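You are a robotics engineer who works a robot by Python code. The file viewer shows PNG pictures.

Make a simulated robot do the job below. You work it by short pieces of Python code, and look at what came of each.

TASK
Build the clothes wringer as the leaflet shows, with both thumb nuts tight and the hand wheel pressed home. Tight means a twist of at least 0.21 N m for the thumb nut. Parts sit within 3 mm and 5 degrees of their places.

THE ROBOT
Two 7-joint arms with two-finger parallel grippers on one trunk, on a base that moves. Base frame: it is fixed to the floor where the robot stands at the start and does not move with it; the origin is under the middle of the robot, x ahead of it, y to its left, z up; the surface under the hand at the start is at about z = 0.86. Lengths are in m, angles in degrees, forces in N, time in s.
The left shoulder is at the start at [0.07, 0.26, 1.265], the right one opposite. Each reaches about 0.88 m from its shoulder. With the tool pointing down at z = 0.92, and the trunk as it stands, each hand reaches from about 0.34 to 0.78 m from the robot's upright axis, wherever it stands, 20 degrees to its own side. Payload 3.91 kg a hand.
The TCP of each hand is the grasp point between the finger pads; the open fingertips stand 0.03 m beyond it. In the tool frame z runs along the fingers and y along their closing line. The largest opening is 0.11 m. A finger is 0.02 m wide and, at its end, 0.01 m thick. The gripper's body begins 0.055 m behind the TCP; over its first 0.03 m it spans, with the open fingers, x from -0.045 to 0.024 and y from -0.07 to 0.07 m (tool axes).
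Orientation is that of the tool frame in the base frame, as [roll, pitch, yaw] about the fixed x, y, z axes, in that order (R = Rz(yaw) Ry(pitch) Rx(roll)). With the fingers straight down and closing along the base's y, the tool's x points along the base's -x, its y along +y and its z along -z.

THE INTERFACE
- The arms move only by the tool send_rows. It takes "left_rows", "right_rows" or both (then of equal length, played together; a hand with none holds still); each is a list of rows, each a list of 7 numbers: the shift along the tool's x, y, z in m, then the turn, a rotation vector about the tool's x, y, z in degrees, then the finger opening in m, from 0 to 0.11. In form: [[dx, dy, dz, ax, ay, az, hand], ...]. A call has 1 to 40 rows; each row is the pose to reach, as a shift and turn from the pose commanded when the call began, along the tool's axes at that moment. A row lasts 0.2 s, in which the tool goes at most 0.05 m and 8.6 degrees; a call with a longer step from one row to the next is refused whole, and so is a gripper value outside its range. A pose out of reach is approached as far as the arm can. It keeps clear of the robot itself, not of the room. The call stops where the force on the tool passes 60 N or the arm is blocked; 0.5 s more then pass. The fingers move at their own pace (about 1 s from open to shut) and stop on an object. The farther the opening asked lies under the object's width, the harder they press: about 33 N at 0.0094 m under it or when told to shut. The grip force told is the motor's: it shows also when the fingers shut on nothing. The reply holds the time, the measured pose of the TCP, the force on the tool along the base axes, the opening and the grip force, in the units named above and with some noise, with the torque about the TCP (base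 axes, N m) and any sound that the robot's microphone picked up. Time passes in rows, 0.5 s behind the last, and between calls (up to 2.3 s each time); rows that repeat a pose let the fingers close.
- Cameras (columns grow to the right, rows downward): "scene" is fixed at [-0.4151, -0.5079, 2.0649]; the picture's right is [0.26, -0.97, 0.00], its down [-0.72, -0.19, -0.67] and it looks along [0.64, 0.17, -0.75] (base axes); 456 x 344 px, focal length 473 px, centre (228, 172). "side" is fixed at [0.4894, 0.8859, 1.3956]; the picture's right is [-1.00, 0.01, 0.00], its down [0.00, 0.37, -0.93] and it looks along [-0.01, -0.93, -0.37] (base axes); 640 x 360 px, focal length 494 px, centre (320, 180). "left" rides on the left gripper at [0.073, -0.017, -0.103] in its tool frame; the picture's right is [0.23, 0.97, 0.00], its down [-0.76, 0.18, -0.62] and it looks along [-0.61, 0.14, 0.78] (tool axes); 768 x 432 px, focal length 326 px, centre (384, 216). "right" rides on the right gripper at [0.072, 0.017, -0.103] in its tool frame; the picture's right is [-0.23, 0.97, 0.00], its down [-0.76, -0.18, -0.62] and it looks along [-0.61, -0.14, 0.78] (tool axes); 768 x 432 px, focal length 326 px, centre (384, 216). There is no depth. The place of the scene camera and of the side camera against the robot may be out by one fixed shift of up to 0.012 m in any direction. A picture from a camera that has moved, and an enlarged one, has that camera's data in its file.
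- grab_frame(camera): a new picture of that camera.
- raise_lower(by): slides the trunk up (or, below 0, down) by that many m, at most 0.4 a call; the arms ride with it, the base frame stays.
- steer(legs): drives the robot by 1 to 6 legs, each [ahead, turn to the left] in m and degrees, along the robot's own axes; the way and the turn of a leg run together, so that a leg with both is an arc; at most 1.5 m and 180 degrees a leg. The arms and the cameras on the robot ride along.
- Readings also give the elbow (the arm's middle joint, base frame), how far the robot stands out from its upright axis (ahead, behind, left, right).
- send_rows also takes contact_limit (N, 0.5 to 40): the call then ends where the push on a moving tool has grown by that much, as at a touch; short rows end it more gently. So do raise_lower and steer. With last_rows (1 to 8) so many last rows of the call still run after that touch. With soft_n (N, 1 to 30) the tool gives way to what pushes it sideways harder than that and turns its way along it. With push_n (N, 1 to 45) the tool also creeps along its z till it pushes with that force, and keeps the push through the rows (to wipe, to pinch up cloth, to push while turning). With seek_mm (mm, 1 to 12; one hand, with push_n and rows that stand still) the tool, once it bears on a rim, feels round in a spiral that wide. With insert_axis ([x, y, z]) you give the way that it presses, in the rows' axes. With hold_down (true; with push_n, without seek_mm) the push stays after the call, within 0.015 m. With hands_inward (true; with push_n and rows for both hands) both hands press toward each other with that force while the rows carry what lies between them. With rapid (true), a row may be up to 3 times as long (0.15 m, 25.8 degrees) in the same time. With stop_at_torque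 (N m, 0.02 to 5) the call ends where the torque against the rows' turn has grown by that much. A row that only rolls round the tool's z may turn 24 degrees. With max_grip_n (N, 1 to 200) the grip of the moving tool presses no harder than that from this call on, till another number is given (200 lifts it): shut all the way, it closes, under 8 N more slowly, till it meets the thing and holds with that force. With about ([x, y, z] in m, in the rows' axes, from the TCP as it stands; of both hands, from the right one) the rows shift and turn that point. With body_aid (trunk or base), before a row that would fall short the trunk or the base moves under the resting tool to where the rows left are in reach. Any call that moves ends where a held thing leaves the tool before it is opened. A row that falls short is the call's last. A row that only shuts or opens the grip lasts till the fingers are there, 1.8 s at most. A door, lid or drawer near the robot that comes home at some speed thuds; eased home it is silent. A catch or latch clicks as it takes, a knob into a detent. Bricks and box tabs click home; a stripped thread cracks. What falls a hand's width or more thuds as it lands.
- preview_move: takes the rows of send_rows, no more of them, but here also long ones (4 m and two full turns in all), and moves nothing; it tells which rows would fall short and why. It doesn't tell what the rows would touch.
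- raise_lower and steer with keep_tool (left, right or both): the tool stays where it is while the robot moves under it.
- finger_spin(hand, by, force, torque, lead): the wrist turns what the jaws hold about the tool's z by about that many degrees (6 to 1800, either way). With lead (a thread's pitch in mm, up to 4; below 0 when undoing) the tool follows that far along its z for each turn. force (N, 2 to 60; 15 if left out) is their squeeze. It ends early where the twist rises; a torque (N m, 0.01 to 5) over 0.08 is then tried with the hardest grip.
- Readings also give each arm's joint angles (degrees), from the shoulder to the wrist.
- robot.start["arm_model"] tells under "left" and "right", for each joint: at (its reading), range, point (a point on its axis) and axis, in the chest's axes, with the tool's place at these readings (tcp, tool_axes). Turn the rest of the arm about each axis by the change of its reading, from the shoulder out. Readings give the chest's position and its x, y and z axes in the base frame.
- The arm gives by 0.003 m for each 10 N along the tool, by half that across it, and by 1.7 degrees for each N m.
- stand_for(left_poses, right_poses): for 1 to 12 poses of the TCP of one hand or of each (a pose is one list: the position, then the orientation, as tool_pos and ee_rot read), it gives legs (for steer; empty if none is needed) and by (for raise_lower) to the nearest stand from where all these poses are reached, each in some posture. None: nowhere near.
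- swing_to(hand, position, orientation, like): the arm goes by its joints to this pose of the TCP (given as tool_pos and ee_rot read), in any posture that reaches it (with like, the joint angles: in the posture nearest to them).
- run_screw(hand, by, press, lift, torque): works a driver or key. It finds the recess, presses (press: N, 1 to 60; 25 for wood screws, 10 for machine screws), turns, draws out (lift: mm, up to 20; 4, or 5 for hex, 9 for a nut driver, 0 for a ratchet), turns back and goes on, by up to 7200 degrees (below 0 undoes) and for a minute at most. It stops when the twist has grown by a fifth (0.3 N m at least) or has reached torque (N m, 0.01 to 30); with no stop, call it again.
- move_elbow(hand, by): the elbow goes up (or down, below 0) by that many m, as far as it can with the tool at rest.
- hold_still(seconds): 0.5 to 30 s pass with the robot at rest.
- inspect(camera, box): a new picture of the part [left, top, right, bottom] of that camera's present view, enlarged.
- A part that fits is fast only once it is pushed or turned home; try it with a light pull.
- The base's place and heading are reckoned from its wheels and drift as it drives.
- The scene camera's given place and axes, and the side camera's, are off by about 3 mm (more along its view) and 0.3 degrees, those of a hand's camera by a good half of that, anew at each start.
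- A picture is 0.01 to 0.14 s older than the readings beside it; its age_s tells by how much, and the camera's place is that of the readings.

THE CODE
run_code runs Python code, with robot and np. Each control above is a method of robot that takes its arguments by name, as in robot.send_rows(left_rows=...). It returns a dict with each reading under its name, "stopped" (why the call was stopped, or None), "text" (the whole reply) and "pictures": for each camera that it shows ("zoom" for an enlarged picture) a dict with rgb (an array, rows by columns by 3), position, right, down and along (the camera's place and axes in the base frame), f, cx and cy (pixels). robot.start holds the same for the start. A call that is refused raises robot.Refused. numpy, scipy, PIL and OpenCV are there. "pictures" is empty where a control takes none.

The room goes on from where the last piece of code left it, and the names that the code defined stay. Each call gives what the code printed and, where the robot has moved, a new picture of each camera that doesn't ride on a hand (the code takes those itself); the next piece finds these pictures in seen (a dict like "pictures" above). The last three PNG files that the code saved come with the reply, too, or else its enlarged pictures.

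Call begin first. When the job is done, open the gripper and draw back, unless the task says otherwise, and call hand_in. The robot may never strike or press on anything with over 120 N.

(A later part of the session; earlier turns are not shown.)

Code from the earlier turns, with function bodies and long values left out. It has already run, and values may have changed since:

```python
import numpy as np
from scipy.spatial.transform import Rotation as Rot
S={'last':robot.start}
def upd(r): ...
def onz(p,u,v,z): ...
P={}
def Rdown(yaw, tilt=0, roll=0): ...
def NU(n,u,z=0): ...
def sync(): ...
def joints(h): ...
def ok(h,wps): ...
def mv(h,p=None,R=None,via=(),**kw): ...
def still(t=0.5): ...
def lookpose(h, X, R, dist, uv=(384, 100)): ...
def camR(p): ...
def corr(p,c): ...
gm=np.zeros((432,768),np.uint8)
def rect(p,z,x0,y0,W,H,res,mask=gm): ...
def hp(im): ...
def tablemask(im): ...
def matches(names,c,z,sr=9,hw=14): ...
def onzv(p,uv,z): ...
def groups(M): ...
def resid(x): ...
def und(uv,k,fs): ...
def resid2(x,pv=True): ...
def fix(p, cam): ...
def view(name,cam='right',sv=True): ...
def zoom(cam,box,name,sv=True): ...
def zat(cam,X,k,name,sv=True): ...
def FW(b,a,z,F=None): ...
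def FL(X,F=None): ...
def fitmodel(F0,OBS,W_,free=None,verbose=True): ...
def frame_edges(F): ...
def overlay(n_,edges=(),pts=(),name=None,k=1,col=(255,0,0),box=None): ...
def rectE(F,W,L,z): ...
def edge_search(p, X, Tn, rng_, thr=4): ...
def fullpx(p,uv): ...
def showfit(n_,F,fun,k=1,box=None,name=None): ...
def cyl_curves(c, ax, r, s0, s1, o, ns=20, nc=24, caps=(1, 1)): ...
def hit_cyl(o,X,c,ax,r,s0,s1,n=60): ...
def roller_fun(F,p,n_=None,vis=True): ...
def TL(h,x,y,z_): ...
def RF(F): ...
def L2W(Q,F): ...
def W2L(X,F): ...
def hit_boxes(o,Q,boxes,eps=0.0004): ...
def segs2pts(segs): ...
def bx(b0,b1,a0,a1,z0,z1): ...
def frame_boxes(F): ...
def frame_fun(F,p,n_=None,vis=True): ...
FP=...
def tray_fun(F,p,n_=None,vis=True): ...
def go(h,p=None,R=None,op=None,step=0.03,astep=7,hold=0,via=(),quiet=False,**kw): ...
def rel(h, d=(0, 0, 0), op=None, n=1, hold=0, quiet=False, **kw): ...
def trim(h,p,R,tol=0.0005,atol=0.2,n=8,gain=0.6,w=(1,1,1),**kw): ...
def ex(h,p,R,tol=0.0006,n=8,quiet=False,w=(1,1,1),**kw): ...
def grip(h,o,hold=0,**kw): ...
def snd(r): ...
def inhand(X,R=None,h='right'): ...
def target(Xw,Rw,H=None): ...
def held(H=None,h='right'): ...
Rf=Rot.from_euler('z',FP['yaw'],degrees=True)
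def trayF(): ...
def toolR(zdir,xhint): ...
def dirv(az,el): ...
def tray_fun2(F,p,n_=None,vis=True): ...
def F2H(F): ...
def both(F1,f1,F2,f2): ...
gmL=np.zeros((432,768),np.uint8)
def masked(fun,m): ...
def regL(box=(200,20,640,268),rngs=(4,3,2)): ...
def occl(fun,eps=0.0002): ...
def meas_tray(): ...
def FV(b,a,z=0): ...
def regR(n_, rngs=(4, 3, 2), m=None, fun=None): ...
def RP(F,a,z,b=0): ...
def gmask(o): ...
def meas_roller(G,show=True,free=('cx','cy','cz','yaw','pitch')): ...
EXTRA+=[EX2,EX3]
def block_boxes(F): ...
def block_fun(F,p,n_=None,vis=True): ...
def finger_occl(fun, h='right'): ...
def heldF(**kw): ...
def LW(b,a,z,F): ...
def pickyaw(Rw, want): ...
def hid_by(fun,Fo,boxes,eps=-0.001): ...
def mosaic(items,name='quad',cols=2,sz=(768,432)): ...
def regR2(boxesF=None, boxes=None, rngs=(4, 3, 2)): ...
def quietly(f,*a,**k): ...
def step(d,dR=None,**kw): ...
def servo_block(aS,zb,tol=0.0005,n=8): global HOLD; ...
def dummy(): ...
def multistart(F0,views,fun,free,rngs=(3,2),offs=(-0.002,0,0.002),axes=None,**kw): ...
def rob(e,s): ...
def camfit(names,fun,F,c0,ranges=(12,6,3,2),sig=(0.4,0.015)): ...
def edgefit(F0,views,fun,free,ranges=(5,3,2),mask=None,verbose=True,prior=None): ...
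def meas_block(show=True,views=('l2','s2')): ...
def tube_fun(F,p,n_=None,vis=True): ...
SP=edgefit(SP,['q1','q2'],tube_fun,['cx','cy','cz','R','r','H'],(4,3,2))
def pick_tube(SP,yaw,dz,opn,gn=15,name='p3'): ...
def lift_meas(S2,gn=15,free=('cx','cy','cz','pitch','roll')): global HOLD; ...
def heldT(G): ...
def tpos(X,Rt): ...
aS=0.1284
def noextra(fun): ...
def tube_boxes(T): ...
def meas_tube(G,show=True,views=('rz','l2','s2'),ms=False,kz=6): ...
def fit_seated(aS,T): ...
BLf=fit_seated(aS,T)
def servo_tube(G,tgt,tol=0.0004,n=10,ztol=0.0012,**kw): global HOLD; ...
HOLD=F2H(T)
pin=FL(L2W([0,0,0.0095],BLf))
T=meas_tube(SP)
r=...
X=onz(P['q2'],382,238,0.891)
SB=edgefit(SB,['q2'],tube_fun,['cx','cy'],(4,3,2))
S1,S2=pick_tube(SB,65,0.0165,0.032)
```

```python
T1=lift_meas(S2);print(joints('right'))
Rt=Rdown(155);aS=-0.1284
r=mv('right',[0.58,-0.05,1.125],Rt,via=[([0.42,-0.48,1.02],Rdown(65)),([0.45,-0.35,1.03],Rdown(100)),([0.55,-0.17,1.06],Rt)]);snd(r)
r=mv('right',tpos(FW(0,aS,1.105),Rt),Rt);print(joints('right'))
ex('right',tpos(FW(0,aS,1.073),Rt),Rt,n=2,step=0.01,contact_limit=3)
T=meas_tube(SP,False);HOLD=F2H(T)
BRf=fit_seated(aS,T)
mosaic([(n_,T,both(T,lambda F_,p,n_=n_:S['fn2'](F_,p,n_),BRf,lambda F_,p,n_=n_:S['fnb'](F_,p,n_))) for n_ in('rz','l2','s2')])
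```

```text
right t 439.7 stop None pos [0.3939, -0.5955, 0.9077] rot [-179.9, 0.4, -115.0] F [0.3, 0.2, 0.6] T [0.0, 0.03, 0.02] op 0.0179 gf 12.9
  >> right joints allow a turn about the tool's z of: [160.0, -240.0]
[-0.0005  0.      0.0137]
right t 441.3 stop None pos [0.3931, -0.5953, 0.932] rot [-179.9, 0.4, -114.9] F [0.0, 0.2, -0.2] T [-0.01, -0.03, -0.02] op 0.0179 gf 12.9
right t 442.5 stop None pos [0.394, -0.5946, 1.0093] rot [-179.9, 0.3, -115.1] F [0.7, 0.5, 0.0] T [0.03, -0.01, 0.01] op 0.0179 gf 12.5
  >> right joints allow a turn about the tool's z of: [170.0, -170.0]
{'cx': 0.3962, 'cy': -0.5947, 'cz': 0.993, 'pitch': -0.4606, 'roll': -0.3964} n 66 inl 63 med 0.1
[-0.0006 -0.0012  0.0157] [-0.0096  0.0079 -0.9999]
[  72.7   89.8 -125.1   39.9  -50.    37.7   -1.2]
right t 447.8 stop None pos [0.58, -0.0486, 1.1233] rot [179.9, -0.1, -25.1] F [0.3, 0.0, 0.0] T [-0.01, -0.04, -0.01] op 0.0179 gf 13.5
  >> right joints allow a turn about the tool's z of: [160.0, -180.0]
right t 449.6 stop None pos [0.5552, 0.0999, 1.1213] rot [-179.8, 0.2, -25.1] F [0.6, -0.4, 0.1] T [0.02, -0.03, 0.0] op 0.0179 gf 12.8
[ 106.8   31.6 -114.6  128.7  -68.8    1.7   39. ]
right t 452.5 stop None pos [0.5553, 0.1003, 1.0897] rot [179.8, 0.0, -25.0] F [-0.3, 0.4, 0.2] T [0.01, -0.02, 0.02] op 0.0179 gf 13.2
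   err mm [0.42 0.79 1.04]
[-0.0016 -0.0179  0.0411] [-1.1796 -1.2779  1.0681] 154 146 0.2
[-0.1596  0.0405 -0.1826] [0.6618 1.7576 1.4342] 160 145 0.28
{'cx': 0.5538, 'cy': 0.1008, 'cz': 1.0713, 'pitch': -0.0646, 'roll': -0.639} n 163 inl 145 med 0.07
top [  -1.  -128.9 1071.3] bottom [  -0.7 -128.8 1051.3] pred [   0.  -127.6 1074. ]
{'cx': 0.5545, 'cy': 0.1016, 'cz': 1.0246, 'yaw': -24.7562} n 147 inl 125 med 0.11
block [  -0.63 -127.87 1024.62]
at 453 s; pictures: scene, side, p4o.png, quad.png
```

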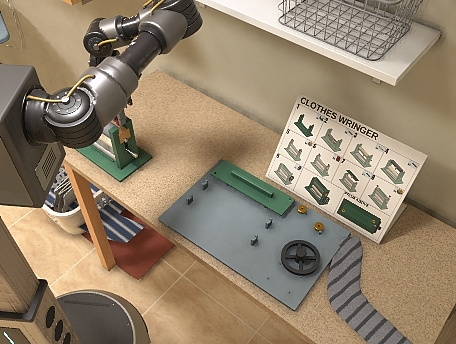

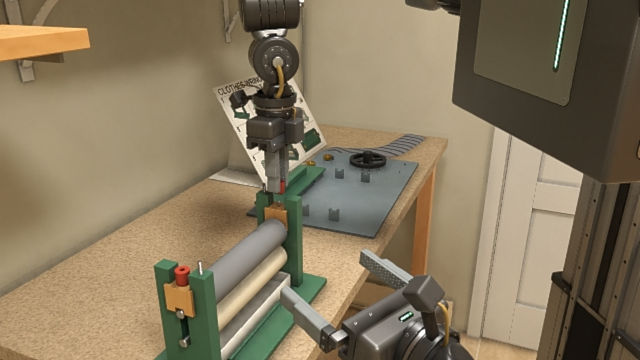

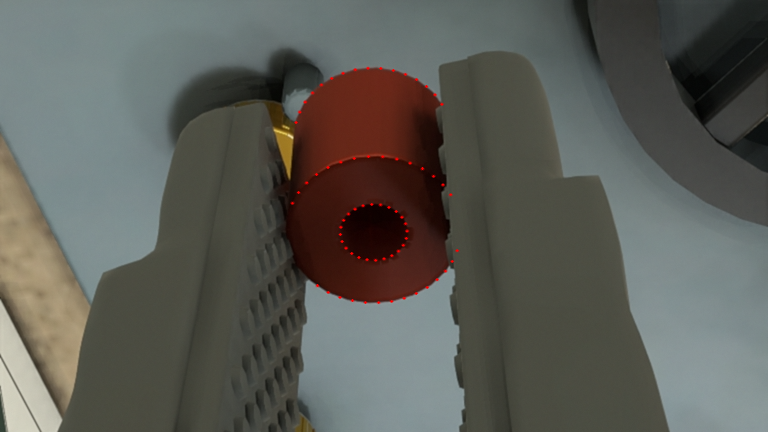

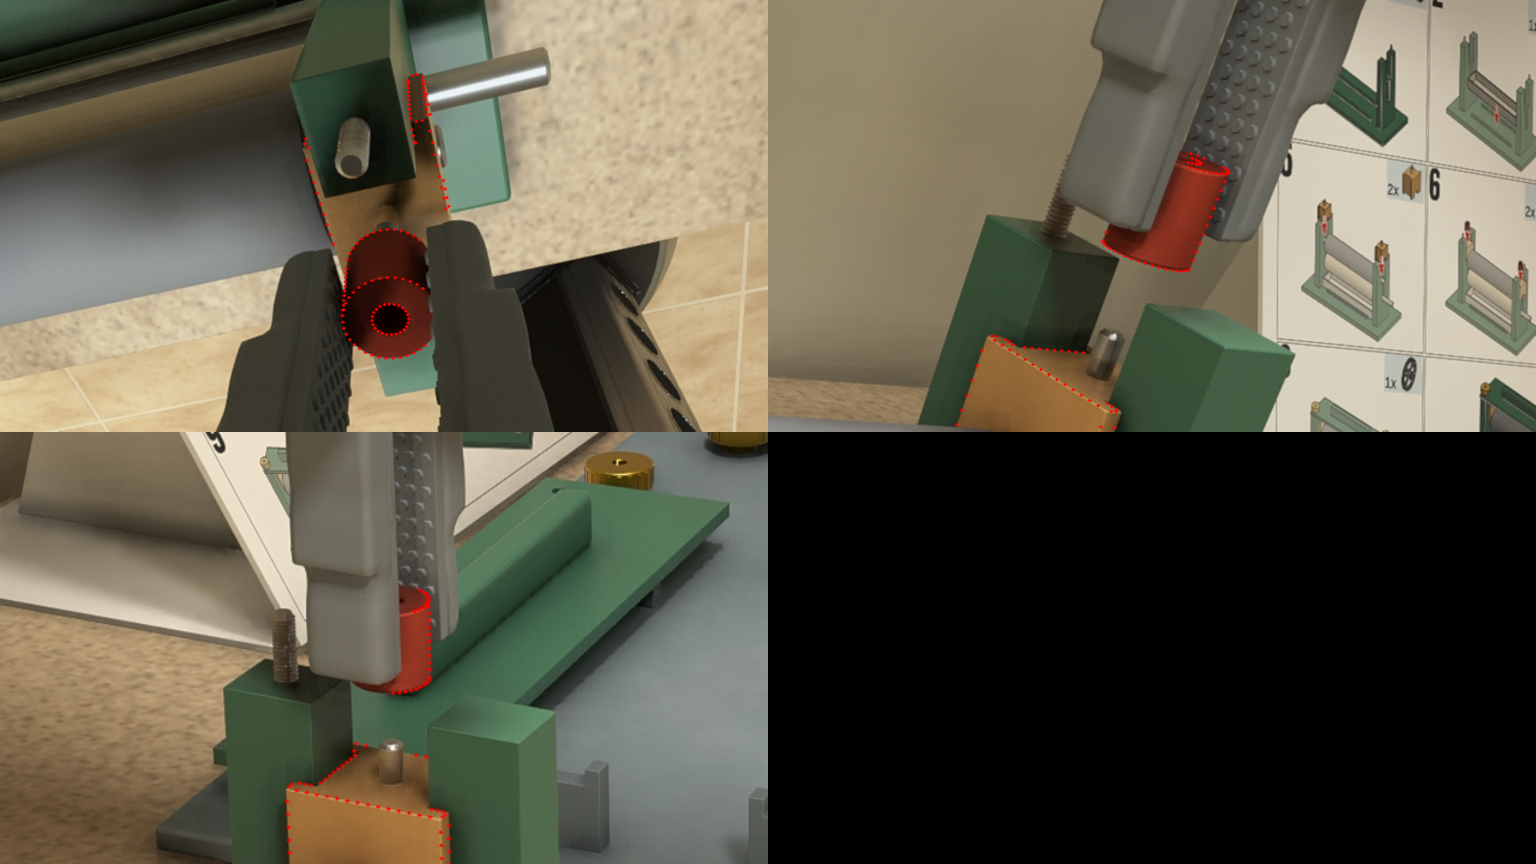

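```python
pin=FL(L2W([0,0,0.0095],BRf));print(pin)
T=servo_tube(SP,[pin[0],pin[1],1.0365])
r=rel('right',FV(0,0,-0.016),n=16,contact_limit=3);print(FL(held()[0]))
T=meas_tube(SP)
```

```text
[-0.0006 -0.1279  1.0341]
0 err [  0.09   0.96 -14.85] F [-0.3, 0.4, 0.2]
1 err [ 1.17  0.91 -4.38] F [-0.1, 0.9, -0.7]
2 err [ 0.31  0.41 -1.43] F [0.6, -0.9, -0.4]
3 err [ 0.24  0.26 -1.27] F [-0.7, 0.7, 0.4]
4 err [-0.02  0.11  0.01] F [0.2, 0.7, 0.5]
right t 459.6 stop stopped in row 15 (right hand): the force on the tool changed by as much as was asked; the commanded pose now lies on the row's line, as far along as the tool got pos [0.5562, 0.1013, 1.0623] rot [179.8, 0.0, -25.0] F [-0.1, -0.7, 0.3] T [0.02, -0.01, 0.01] op 0.0179 gf 12.7
[ 0.     -0.1257  1.0452]
[ 0.0435 -0.0329 -0.0001] [0.5478 0.3709 0.8964] 147 136 0.28
[-0.2205  0.0635 -0.1997] [0.4838 1.379  1.4986] 148 127 0.28
{'cx': 0.5547, 'cy': 0.1023, 'cz': 1.0447, 'pitch': -0.1957, 'roll': -0.7133} n 124 inl 99 med 0.16
top [  -0.7 -127.1 1044.7] bottom [  -0.5 -127.1 1024.7] pred [   0.  -125.7 1045.2]
at 460 s; pictures: scene, side, quad.png
```

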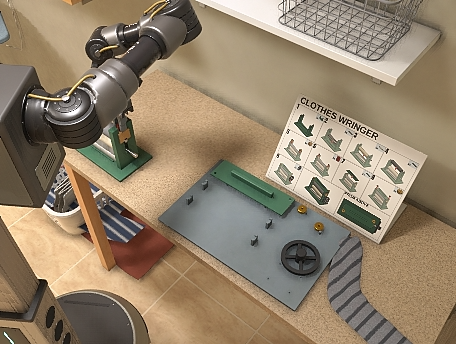

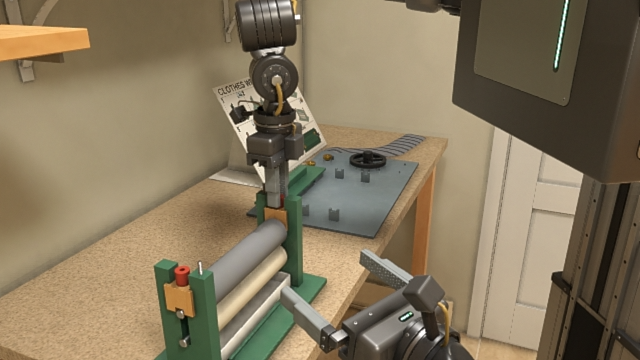

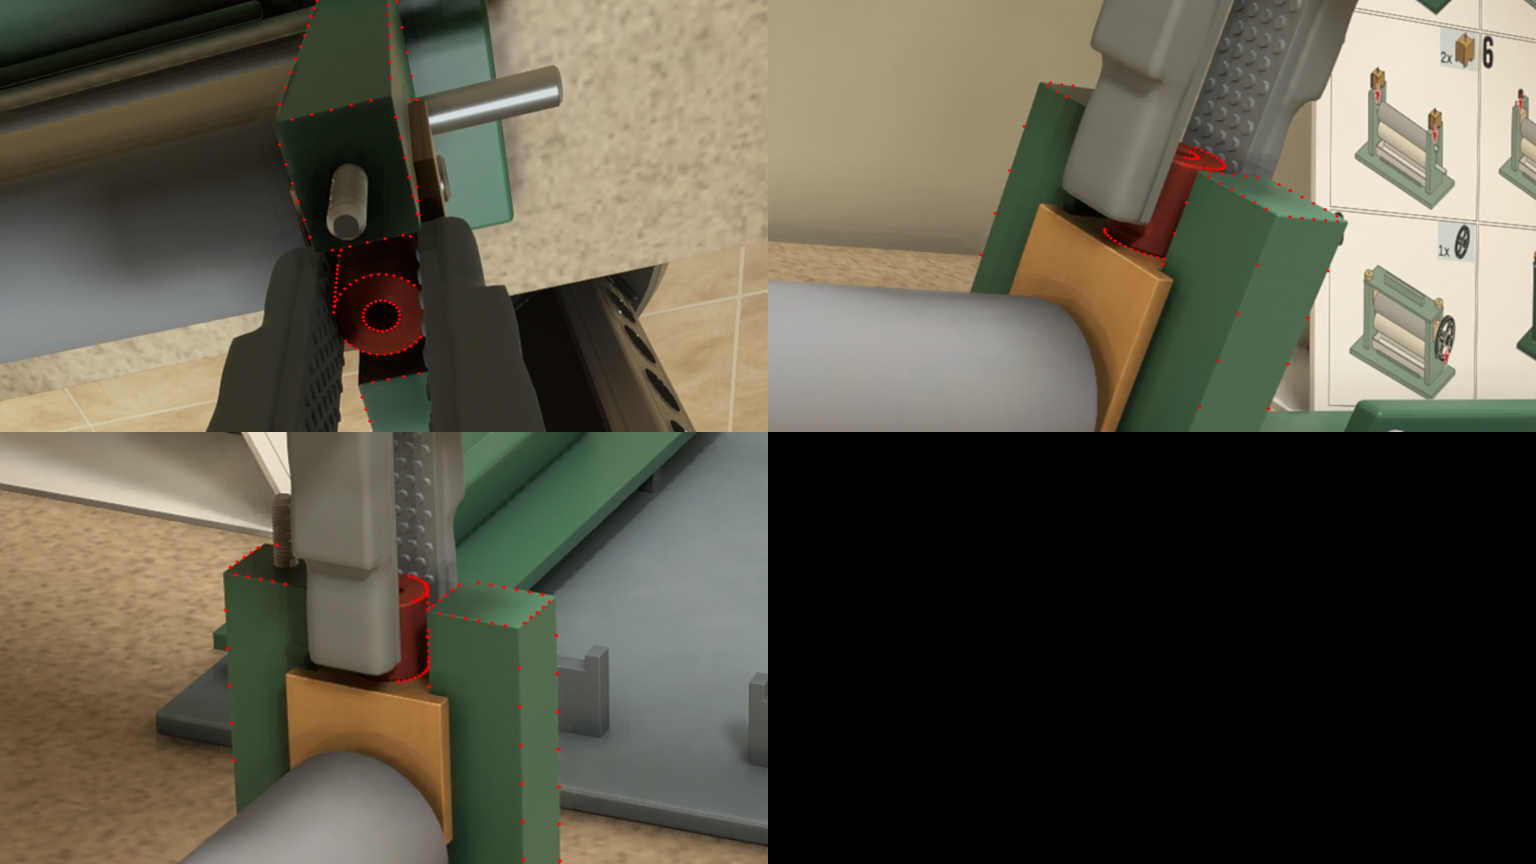

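```python
r=grip('right',0.032,hold=2);snd(r)
r=rel('right',(0,0,0.03),n=5,contact_limit=5)
r=rel('right',(0,0,0.035),n=3)
still();zat('side',FW(0,aS,1.03),6,'q0')
for sa in(1,-1):EXTRA.append(bx(-0.008,0.008,sa*0.1284-0.008,sa*0.1284+0.008,1.024,1.0445))
r=mv('right',[0.545,-0.345,1.04],Rdown(157),op=0.11,via=[([0.58,-0.05,1.125],None),([0.56,-0.17,1.05],None)]);still();print(joints('right'))
view('b1')
r=mv('right',[0.548,-0.335,1.0],Rdown(247));still();print(joints('right'))
view('b2');
```

```text
right t 460.6 stop None pos [0.5553, 0.0998, 1.0632] rot [179.8, 0.0, -25.0] F [0.7, 0.1, -0.2] T [0.0, -0.01, 0.02] op 0.0322 gf 0.0
  >> right joints allow a turn about the tool's z of: [130.0, -210.0]
right t 462.3 stop None pos [0.5559, 0.0989, 1.092] rot [179.8, -0.1, -25.0] F [0.2, 0.5, 1.4] T [0.0, 0.03, -0.01] op 0.0322 gf 0.0
right t 463.9 stop None pos [0.5568, 0.0999, 1.1259] rot [179.8, 0.0, -25.0] F [0.4, 0.6, -0.2] T [0.01, 0.05, 0.02] op 0.0322 gf 0.0
right t 468.4 stop None pos [0.5459, -0.3459, 1.0401] rot [-179.7, 0.1, -23.2] F [1.2, 0.1, -0.2] T [-0.02, 0.06, 0.02] op 0.1101 gf 0.0
[ 107.8   88.6 -125.1   92.5  -72.7    0.   -53.4]
right t 472.0 stop None pos [0.5481, -0.3338, 0.9984] rot [-180.0, 0.1, 67.6] F [-0.3, 0.2, -0.3] T [0.0, 0.0, 0.01] op 0.1101 gf 0.0
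[  97.3   85.4 -124.4   92.4  -62.9   -0.5 -141.2]
at 473 s; pictures: scene, side, q0.png, b1.png, b2.png
```

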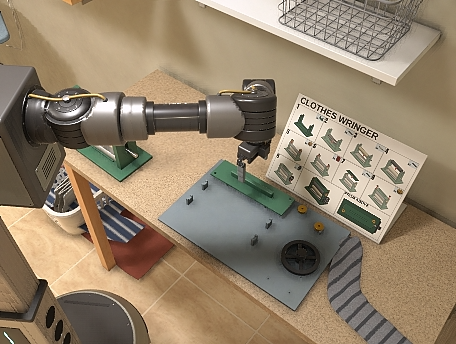

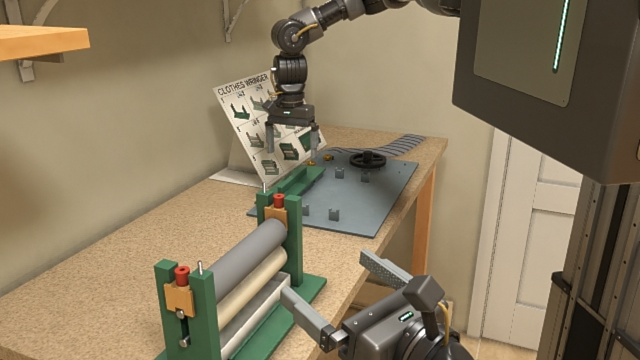

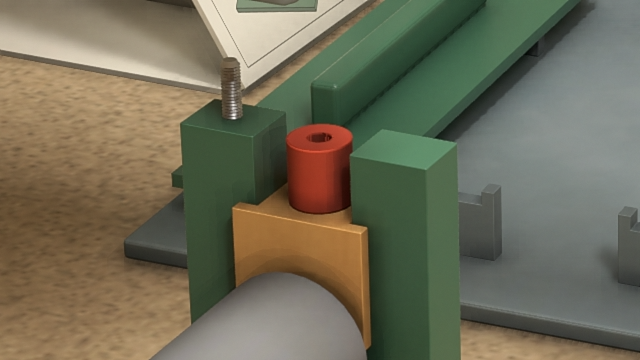

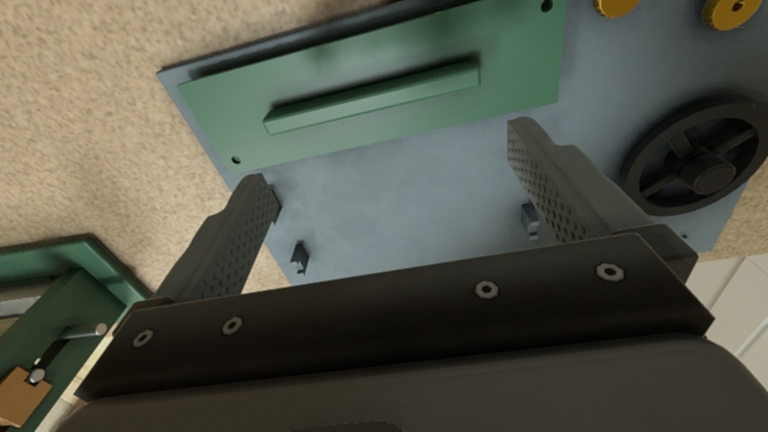

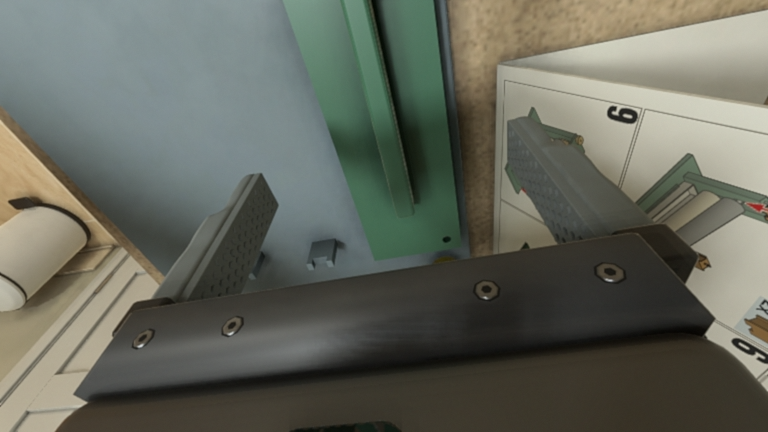

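```python
BR=dict(cx=0.548,cy=-0.332,cz=0.889,yaw=-22.6,pitch=0,roll=0,L=0.14,W=0.04,t=0.006,ha=0.1284,hb=0.028,hr=0.0036,rl=0.07,rw=0.007,rh=0.018)
O={'b1':[('W,L,0',180,85),('-W,L,0',232,174),('-W,-L,0',558,102),('-hb,ha,0',236,160),('hb,-ha,0',547,5),('rw,rl,rh',264,121),('-rw,rl,rh',270,135),('rw,-rl,rh',479,66),('-rw,-rl,rh',480,85)],
'b2':[('-W,-L,0',374,260),('W,-L,0',461,249),('hb,-ha,0',446,239),('-rw,-rl,rh',398,218),('rw,-rl,rh',414,215)],
'p1':[('W,-L,0',284,22),('-W,-L,0',325,138),('hb,-ha,0',273,47),('-hb,ha,0',27,192),('-W,L,0',31,205)]}
BR=fitmodel(BR,O,LW,['cx','cy','cz','yaw','L','W','ha','hb','rl','rw','rh'])
def bar_boxes(F):return [bx(-F['W'],F['W'],-F['L'],F['L'],-F['t'],0),bx(-F['rw'],F['rw'],-F['rl'],F['rl'],-0.001,F['rh'])]
def bar_fun(F,p,n_=None,vis=True):
    g=type('o',(),F);c=[(g.W,g.L),(g.W,-g.L),(-g.W,-g.L),(-g.W,g.L)];ns=[40,16,40,16];sg=[]
    for i in range(4):
        for z in(0,-g.t):sg.append(((*c[i],z),(*c[(i+1)%4],z),ns[i]))
        sg.append(((*c[i],0),(*c[i],-g.t),3))
    Q,T=segs2pts(sg);th=np.linspace(0,2*np.pi,20,endpoint=False)
    for s_ in(1,-1):
        Q=np.vstack([Q,np.c_[-s_*g.hb+g.hr*np.cos(th),s_*g.ha+g.hr*np.sin(th),0*th]]);T=np.vstack([T,np.c_[-np.sin(th),np.cos(th),0*th]])
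    V=~hit_boxes(W2L(p['position'],F),Q,bar_boxes(F),0.0002) if vis else None
    return L2W(Q,F),RF(F).apply(T),V
BR=edgefit(BR,['b1','b2','p1','p1a'],bar_fun,['cx','cy','cz','yaw','L','W','t','ha','hb','hr'],(3,2),gm)
for n_ in('b1','p1'):edgefit(BR,[n_],bar_fun,['cx','cy','yaw','L','W','ha','hb','hr'],(2,1.5),gm)
B1=edgefit(BR,['b2'],bar_fun,['cx','cy','yaw'],(3,2),gm)
showfit('b1',BR,bar_fun,2,[150,0,600,200]);showfit('p1a',BR,bar_fun)
```

```text
{'cx': 0.5481, 'cy': -0.3321, 'cz': 0.8888, 'yaw': -22.6117, 'L': 0.1395, 'W': 0.0397, 'ha': 0.1279, 'hb': 0.0279, 'rl': 0.0785, 'rw': 0.0059, 'rh': 0.0211} rms px 0.96 max 3.1
{'cx': 0.5484, 'cy': -0.3315, 'cz': 0.8886, 'yaw': -22.6702, 'L': 0.1403, 'W': 0.0403, 't': 0.0, 'ha': 0.1282, 'hb': 0.0281, 'hr': 0.0037} n 653 inl 579 med 0.19
{'cx': 0.5485, 'cy': -0.3315, 'yaw': -22.5211, 'L': 0.1404, 'W': 0.0403, 'ha': 0.1282, 'hb': 0.0281, 'hr': 0.0037} n 184 inl 167 med 0.14
{'cx': 0.5492, 'cy': -0.3297, 'yaw': -22.7225, 'L': 0.1425, 'W': 0.0404, 'ha': 0.1282, 'hb': 0.0281, 'hr': 0.0037} n 183 inl 180 med 0.08
{'cx': 0.5476, 'cy': -0.3331, 'yaw': -22.628} n 122 inl 122 med 0.13
at 473 s; pictures: b1o.png, p1ao.png
```

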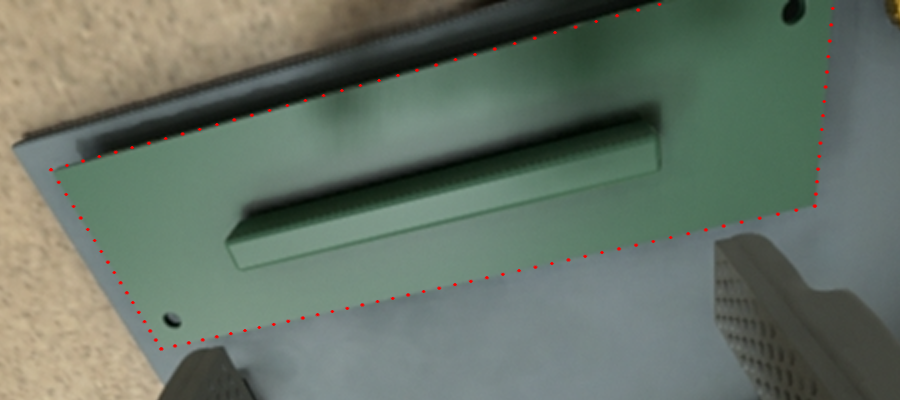

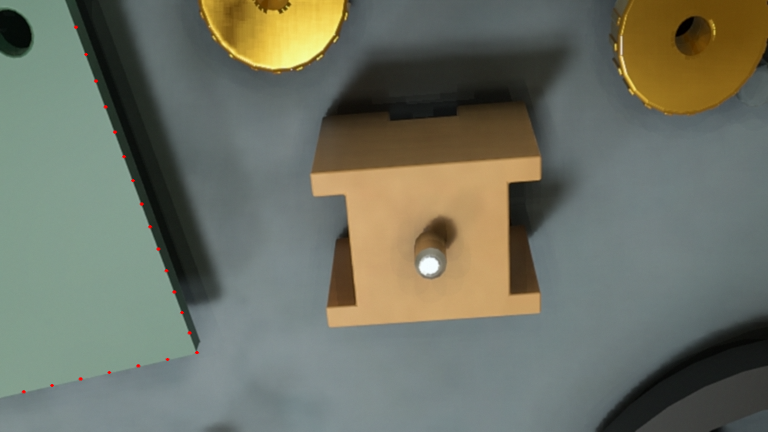

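```python
BR.update(t=0.006,L=0.14,W=0.04,ha=0.1282,hb=0.028)
Bg=dict(BR);Bg.update(cx=0.548,cy=-0.3322,yaw=-22.62)
Rg=Rdown(Bg['yaw']+270)
ex('right',[Bg['cx'],Bg['cy'],0.955],Rg,n=2,op=0.032)
r=ex('right',[Bg['cx'],Bg['cy'],0.923],Rg,contact_limit=5,step=0.01,n=4);assert not r['stopped']
view('b3',sv=False)
F0=np.array(still(1)['right_force'])
r=grip('right',0.0,hold=1,max_grip_n=45);snd(r)
HOLD=F2H(Bg);print(HOLD[0],HOLD[1].as_euler('xyz',degrees=True))
r=rel('right',(0,0,0.03),n=6,contact_limit=20);snd(r)
r=rel('right',(0,0,0.06),n=4);snd(r)
r=still(1);print(np.array(r['right_force'])-F0,r['right_ft_torque'])
view('b4');
```

```text
right t 475.7 stop None pos [0.5485, -0.3327, 0.9549] rot [180.0, 0.3, 67.5] F [-0.2, 0.5, 0.1] T [-0.05, -0.01, 0.02] op 0.0505 gf 0.0
   err mm [ 0.5 -0.5 -0.1]
right t 480.3 stop None pos [0.5494, -0.3318, 0.9242] rot [180.0, -0.5, 67.3] F [-0.2, -0.3, 0.7] T [0.02, -0.03, -0.01] op 0.0321 gf 0.2
   err mm [1.4 0.4 1.2]
right t 482.3 stop None pos [0.5496, -0.3319, 0.9238] rot [-179.9, -0.5, 67.3] F [0.8, 0.4, -1.2] T [-0.01, 0.13, 0.07] op 0.0135 gf 33.1
  >> right joints allow a turn about the tool's z of: [310.0, -30.0]
[-0.0012 -0.0013  0.0351] [179.4999   0.0993  89.92  ]
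right t 484.7 stop None pos [0.5484, -0.3322, 0.9524] rot [-179.9, -0.5, 67.3] F [-0.3, 0.2, -4.1] T [0.03, 0.01, 0.02] op 0.0135 gf 32.7
  >> right joints allow a turn about the tool's z of: [310.0, -30.0]
right t 486.1 stop None pos [0.5494, -0.3319, 1.0129] rot [-179.9, -0.5, 67.3] F [-0.2, -0.7, -4.7] T [-0.02, -0.03, 0.04] op 0.0135 gf 33.2
  >> right joints allow a turn about the tool's z of: [310.0, -30.0]
[-0.8  0.5 -3.9] [0.05, 0.0, -0.02]
at 487 s; pictures: scene, side, b4.png
```

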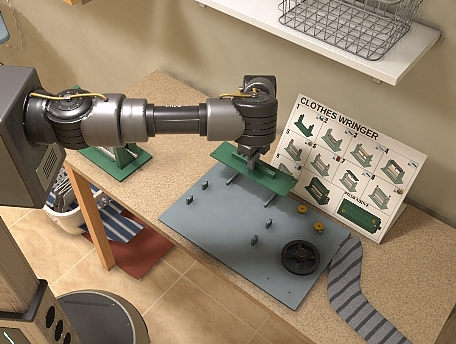

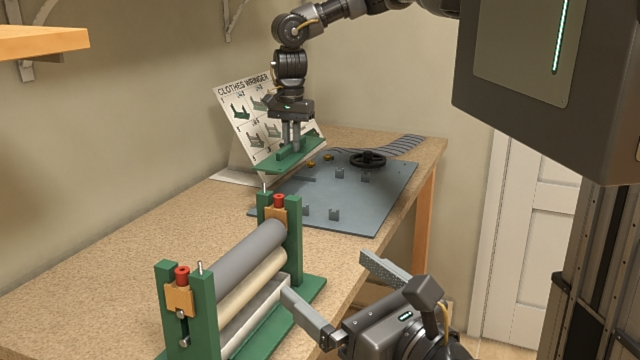

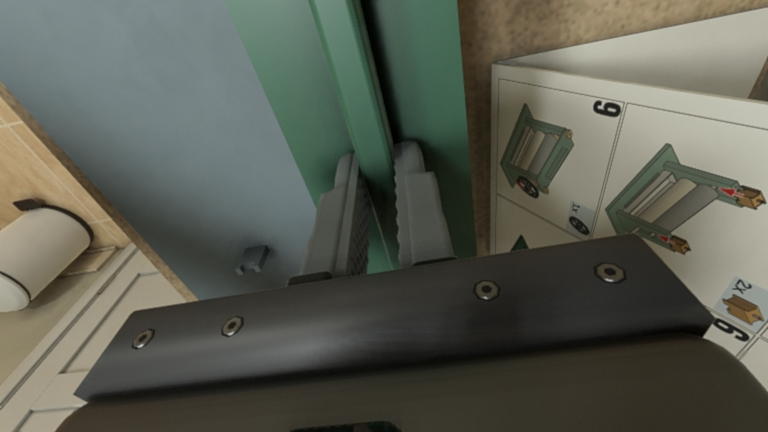

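```python
HOLD=(np.array([-0.0012,0.0,0.0351]),Rot.from_euler('xyz',[179.5,0,90],degrees=True))
pt,Rt=target(FW(0,0,1.098),Rf)
via=[([0.555,-0.25,1.05],None),([0.57,-0.17,1.09],None),([0.58,-0.11,1.135],Rt)]
r=mv('right',pt,Rt,via=via,step=0.022);snd(r);print(joints('right'))
pt,Rt=target(FW(0,0,1.078),Rf);ex('right',pt,Rt,n=2,step=0.01,contact_limit=3)
BG={k:BR[k] for k in('L','W','t','ha','hb','hr','rl','rw','rh')}
def meas_bar(show=True,free=('cx','cy','cz','yaw','pitch','roll'),B0=None,rngs=(5,3,2),hand=True):
    B0=B0 or heldF(**BG);z=B0['cz']
    EXTRA.append(bx(-0.04,0.04,-0.14,0.14,z-0.006,z));regL();EXTRA.pop()
    zat('left',FW(0,-0.11,z),4,'l2',False);zat('left',FW(-0.02,0.105,z),3.5,'l3',False)
    zat('side',FW(0,0.115,z),6,'s2',False);zat('side',FW(0,-0.115,z),6,'s3',False);zat('side',FW(0,0.03,z),2.9,'s1',False)
    fn=occl(finger_occl(bar_fun) if hand else bar_fun)
    def fn2(F,p,n_=None,vis=True):return (masked(fn,gmL) if n_[0]=='l' else fn)(F,p,n_,vis)
    B=edgefit(B0,['l1','l2','l3','s1','s2','s3'],fn2,list(free),rngs,prior=dict(roll=0.3))
    hl=FL(L2W([-B['hb'],B['ha'],-B['t']],B));hr_=FL(L2W([B['hb'],-B['ha'],-B['t']],B))
    print('bar',np.round(FL([B['cx'],B['cy'],B['cz']])*1000,1),'pred',np.round(FL([B0['cx'],B0['cy'],B0['cz']])*1000,1),'holes L',np.round(hl*1000,1),'R',np.round(hr_*1000,1))
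    if show:mosaic([(n_,B,lambda F_,p,n_=n_:fn2(F_,p,n_)) for n_ in('l3','l2','s2','s3')])
    return B
B=meas_bar(free=('cx','cy','cz','yaw','pitch','roll','t','L','W'))
```

```text
right t 493.5 stop None pos [0.6081, 0.2182, 1.1327] rot [-179.9, -0.2, 65.4] F [-0.5, -0.4, -4.8] T [0.02, 0.02, 0.03] op 0.0135 gf 32.8
  >> right joints allow a turn about the tool's z of: [230.0, -120.0]
[ 105.2   14.5 -110.4  106.6  -69.8    9.4  -54.7]
right t 495.9 stop None pos [0.6106, 0.2181, 1.1115] rot [-179.6, -0.7, 64.9] F [-0.7, -0.3, -4.8] T [-0.01, -0.04, 0.0] op 0.0135 gf 32.9
   err mm [ 1.12  0.09 -1.61]
[-0.1603  0.0993 -0.1625] [0.2591 1.6941 1.584 ] 146 135 0.26
{'cx': 0.6091, 'cy': 0.2194, 'cz': 1.0771, 'yaw': -25.0844, 'pitch': -0.3017, 'roll': 0.3533, 't': 0.0058, 'L': 0.1403, 'W': 0.0401} n 768 inl 744 med 0.07
bar [  -0.9    2.  1077.1] pred [   0.7    0.7 1076.4] holes L [ -28.8  130.2 1070.9] R [  26.8 -126.3 1071.9]
at 496 s; pictures: scene, side, quad.png
```

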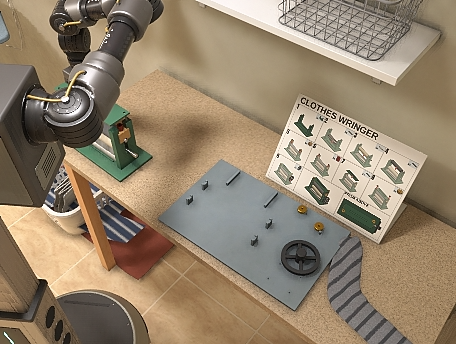

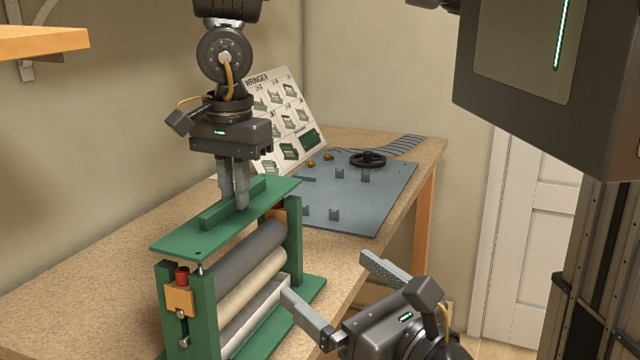

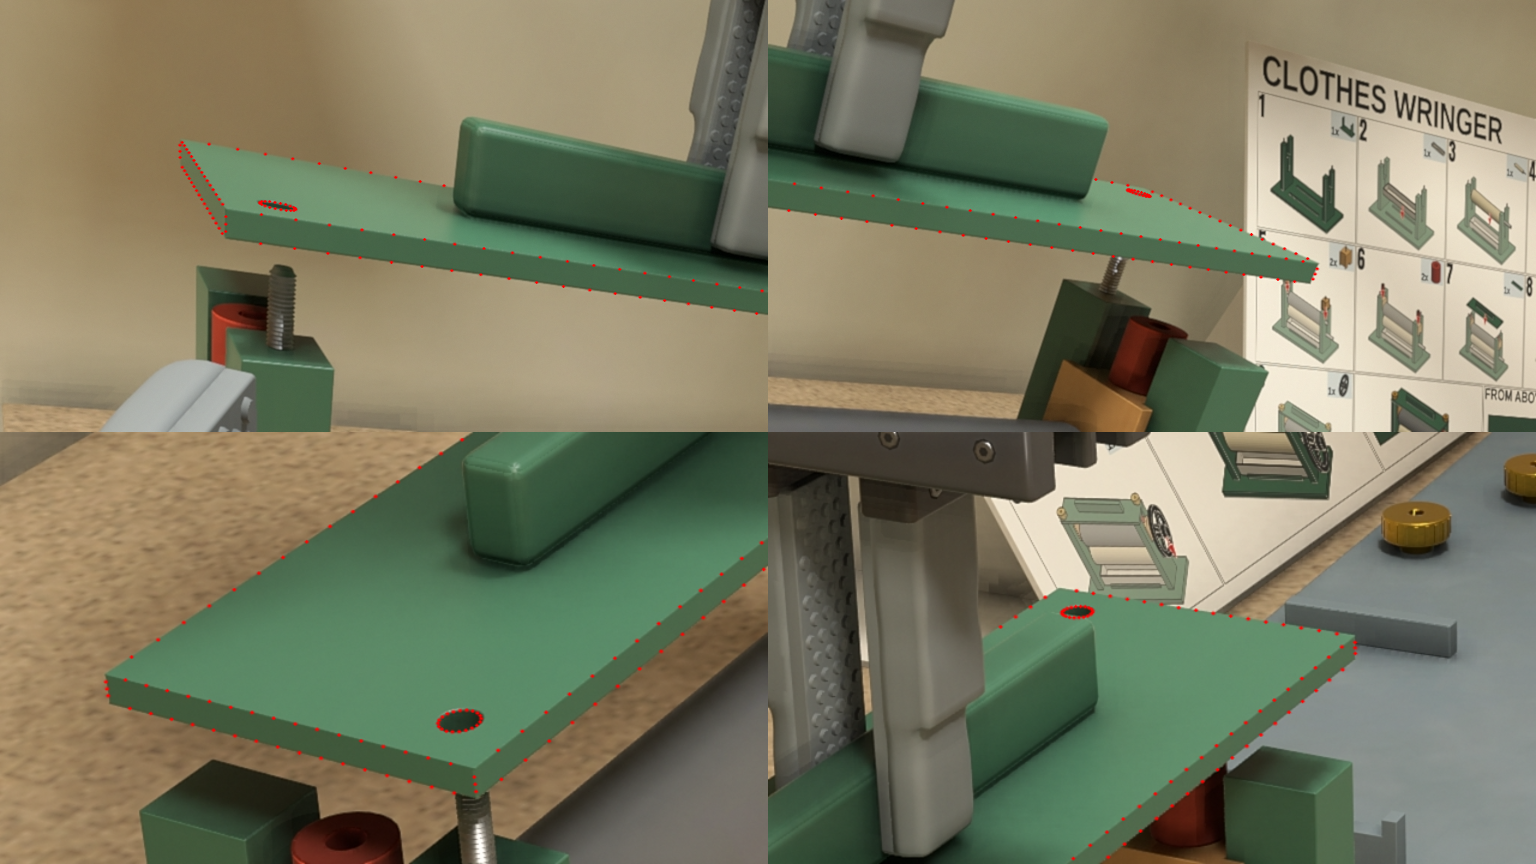

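```python
BG.update(t=0.0059,L=0.1403,W=0.0401)
def servo_bar(zt,tol=0.0005,n=12):
    global HOLD
    for i in range(n):
        B=quietly(meas_bar,False);HOLD=F2H(B);e=np.array([0,0,zt])-FL([B['cx'],B['cy'],B['cz']]);ey=FP['yaw']-B['yaw'];ep=-B['pitch'];er=-B['roll']
        hl=FL(L2W([-B['hb'],B['ha'],-B['t']],B))[:2]-[-0.028,0.1282];hr_=FL(L2W([B['hb'],-B['ha'],-B['t']],B))[:2]-[0.028,-0.1282]
        print(i,'err',np.round(e*1000,2),np.round([ey,ep,er],2),'holes',np.round(hl*1000,2),np.round(hr_*1000,2))
        if max(np.linalg.norm(hl),np.linalg.norm(hr_))<tol and abs(e[2])<0.0012:break
        e[2]*=0.8 if abs(e[2])>0.0008 else 0
        dR=Rot.from_rotvec(FV(np.radians(ep)*0.5*(abs(ep)>0.2),np.radians(er)*0.5*(abs(er)>0.4),np.radians(ey)*0.6))
        r=step(FV(*e)*0.6,dR,contact_limit=3)
        if r['stopped']:print(r['stopped'])
    return B
HOLD=F2H(B)
B=servo_bar(1.0715,0.0006)
```

```text
0 err [ 0.91 -2.01 -5.64] [ 0.08  0.31 -0.41] holes [-0.76  2.01] [-1.13  1.94]
1 err [-0.03 -1.22 -2.82] [ 0.09 -0.03 -0.1 ] holes [0.21 1.26] [-0.18  1.18]
2 err [ 0.04 -0.23 -1.93] [ 0.08 -0.04 -0.07] holes [0.13 0.27] [-0.21  0.2 ]
3 err [-0.35 -0.5  -1.08] [ 0.08 -0.02 -0.08] holes [0.52 0.54] [0.15 0.46]
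4 err [ 0.02 -0.18 -1.04] [ 0.07 -0.01 -0.  ] holes [0.15 0.22] [-0.19  0.15]
at 499 s; pictures: scene, side, 1119_zoom.png, 1121_zoom.png, 1123_zoom.png
```

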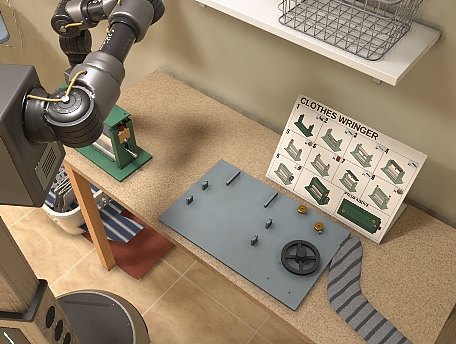

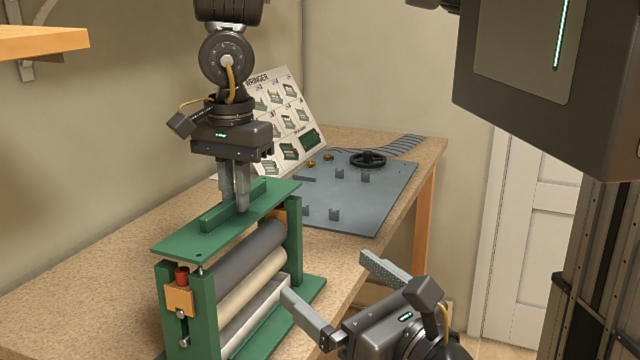

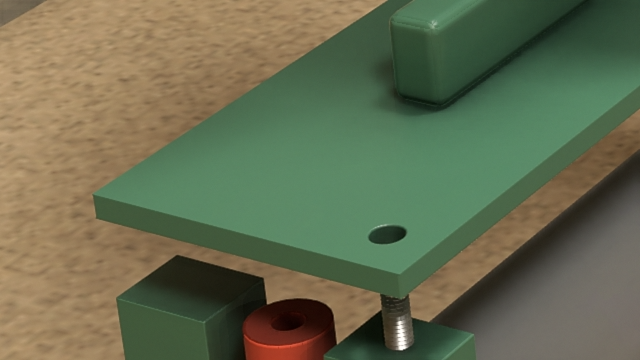

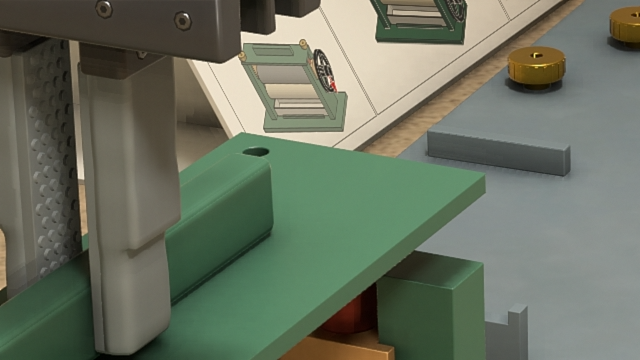

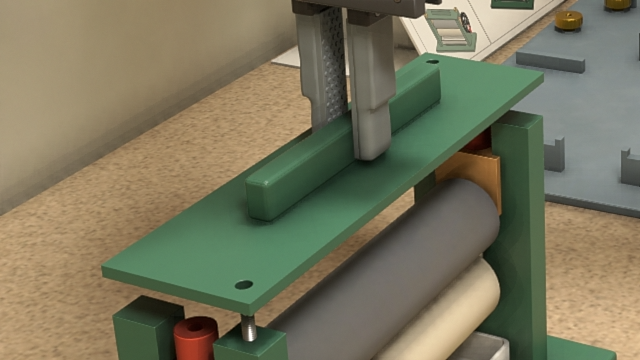

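```python
r=rel('right',FV(0,0,-0.010),n=10,contact_limit=3);print(FL(held()[0]))
B=meas_bar()
```

```text
right t 501.1 stop None pos [0.6086, 0.2162, 1.0966] rot [-179.9, -0.9, 64.9] F [0.0, 0.6, -4.8] T [0.03, -0.02, -0.01] op 0.0135 gf 33.1
[-0.0005  0.0006  1.0612]
[-0.038   0.0642 -0.1119] [0.425  2.6605 1.6414] 117 106 0.32
{'cx': 0.6083, 'cy': 0.2176, 'cz': 1.0613, 'yaw': -25.0872, 'pitch': -0.0117, 'roll': -0.0861} n 759 inl 707 med 0.11
bar [  -0.9    0.  1061.3] pred [  -0.5    0.6 1061.2] holes L [ -28.7  128.3 1055.3] R [  26.9 -128.2 1055.5]
at 501 s; pictures: scene, side, quad.png
```

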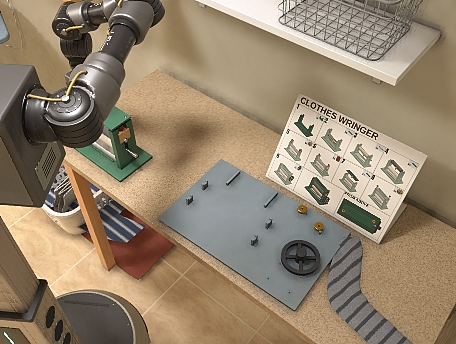

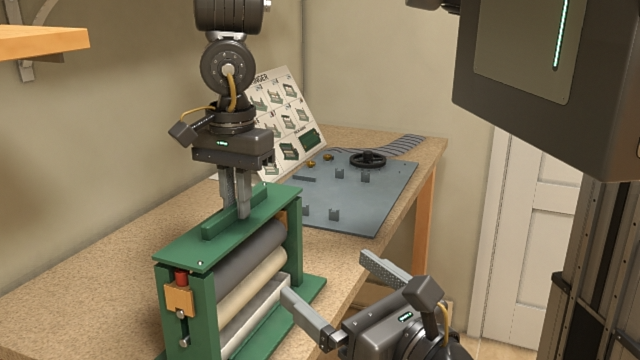

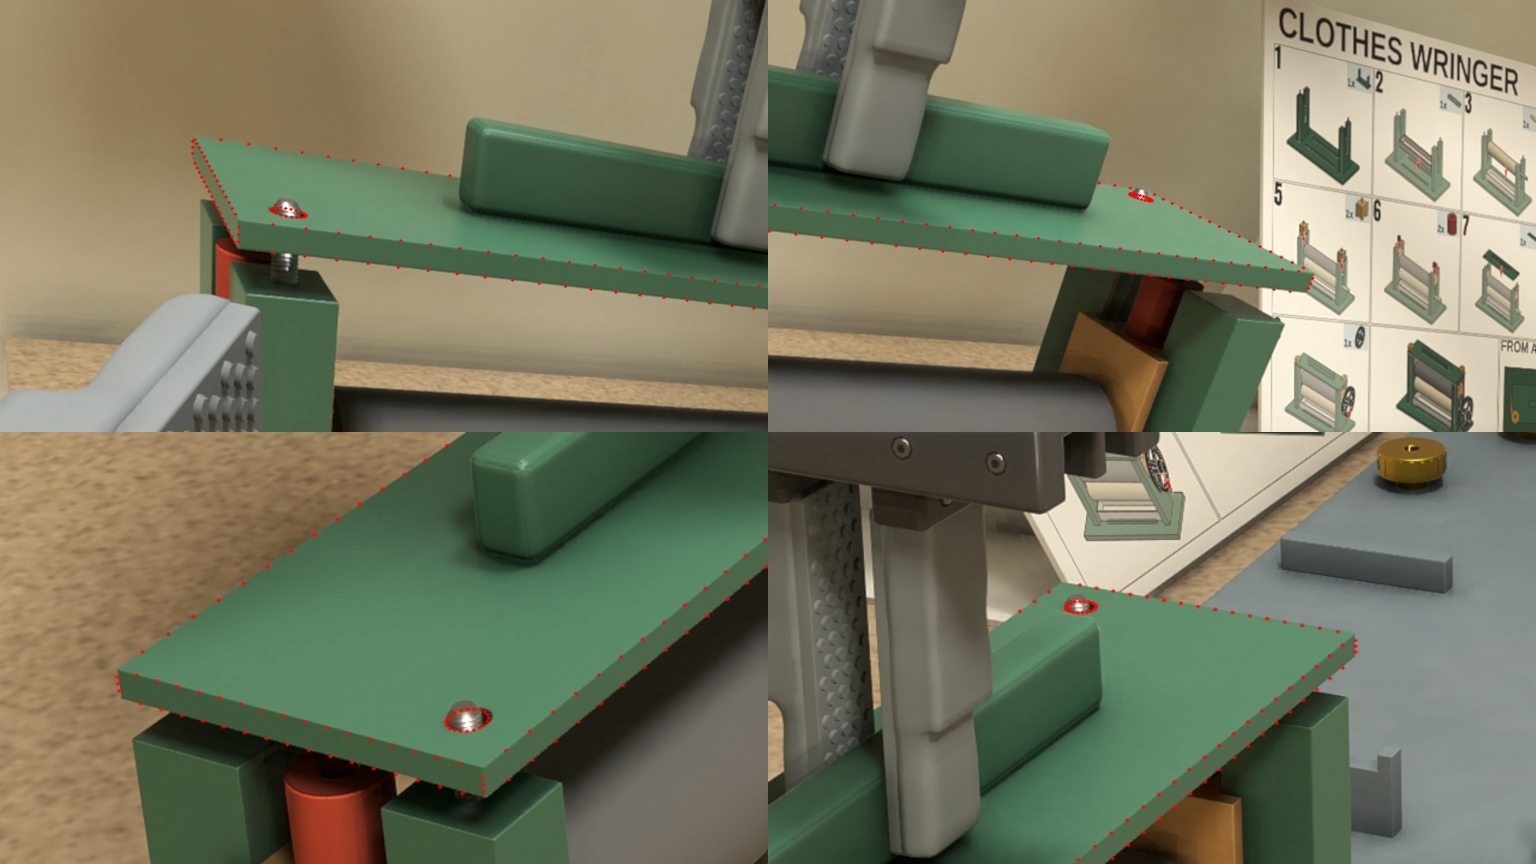

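```python
HOLD=F2H(B)
r=rel('right',FV(0.0005,0,-0.014),n=14,contact_limit=5);print(FL(held()[0]))
B=meas_bar(False)
assert abs(B['cz']-1.0514)<0.0015
r=grip('right',0.034,hold=2);snd(r)
r=rel('right',(0,0,0.03),n=5,contact_limit=5)
r=rel('right',(0,0,0.02),n=2);still()
B=meas_bar(B0=B);BARF=B
```

```text
right t 504.5 stop stopped in row 14 (right hand): the force on the tool changed by as much as was asked; the commanded pose now lies on the row's line, as far along as the tool got pos [0.6098, 0.215, 1.0867] rot [-179.9, -0.9, 64.9] F [0.5, -0.5, -1.3] T [-0.11, 0.13, 0.03] op 0.0135 gf 32.5
[ 0.0007 -0.0006  1.0514]
[-0.2168  0.1548 -0.0048] [-0.3576  1.3574  2.0932] 76 73 0.18
{'cx': 0.6095, 'cy': 0.2173, 'cz': 1.0515, 'yaw': -25.1109, 'pitch': 0.1, 'roll': -0.0141} n 746 inl 675 med 0.17
bar [   0.4    0.3 1051.5] pred [   0.7   -0.6 1051.4] holes L [ -27.4  128.5 1045.9] R [  28.1 -128.  1045.4]
right t 505.6 stop None pos [0.6081, 0.2152, 1.0859] rot [179.9, -0.9, 64.8] F [-0.2, 0.7, -0.9] T [-0.01, -0.02, 0.01] op 0.0338 gf 0.0
  >> right joints allow a turn about the tool's z of: [230.0, -120.0]
right t 508.0 stop None pos [0.608, 0.2146, 1.1148] rot [-179.9, -0.9, 64.8] F [0.1, -0.3, 0.8] T [0.01, 0.02, 0.01] op 0.0338 gf 0.0
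right t 508.8 stop None pos [0.6081, 0.2147, 1.1374] rot [-179.9, -0.9, 64.8] F [0.7, 0.1, 0.9] T [0.01, 0.0, -0.01] op 0.0338 gf 0.1
[-0.1973  0.1371 -0.0556] [-0.1691  1.2627  1.6945] 72 67 0.16
{'cx': 0.6086, 'cy': 0.2177, 'cz': 1.0519, 'yaw': -25.0965, 'pitch': 0.0908, 'roll': 0.0673} n 760 inl 696 med 0.17
bar [  -0.6    0.2 1051.9] pred [   0.4    0.3 1051.5] holes L [ -28.4  128.5 1046.2] R [  27.2 -128.  1045.8]
at 509 s; pictures: scene, side, quad.png
```

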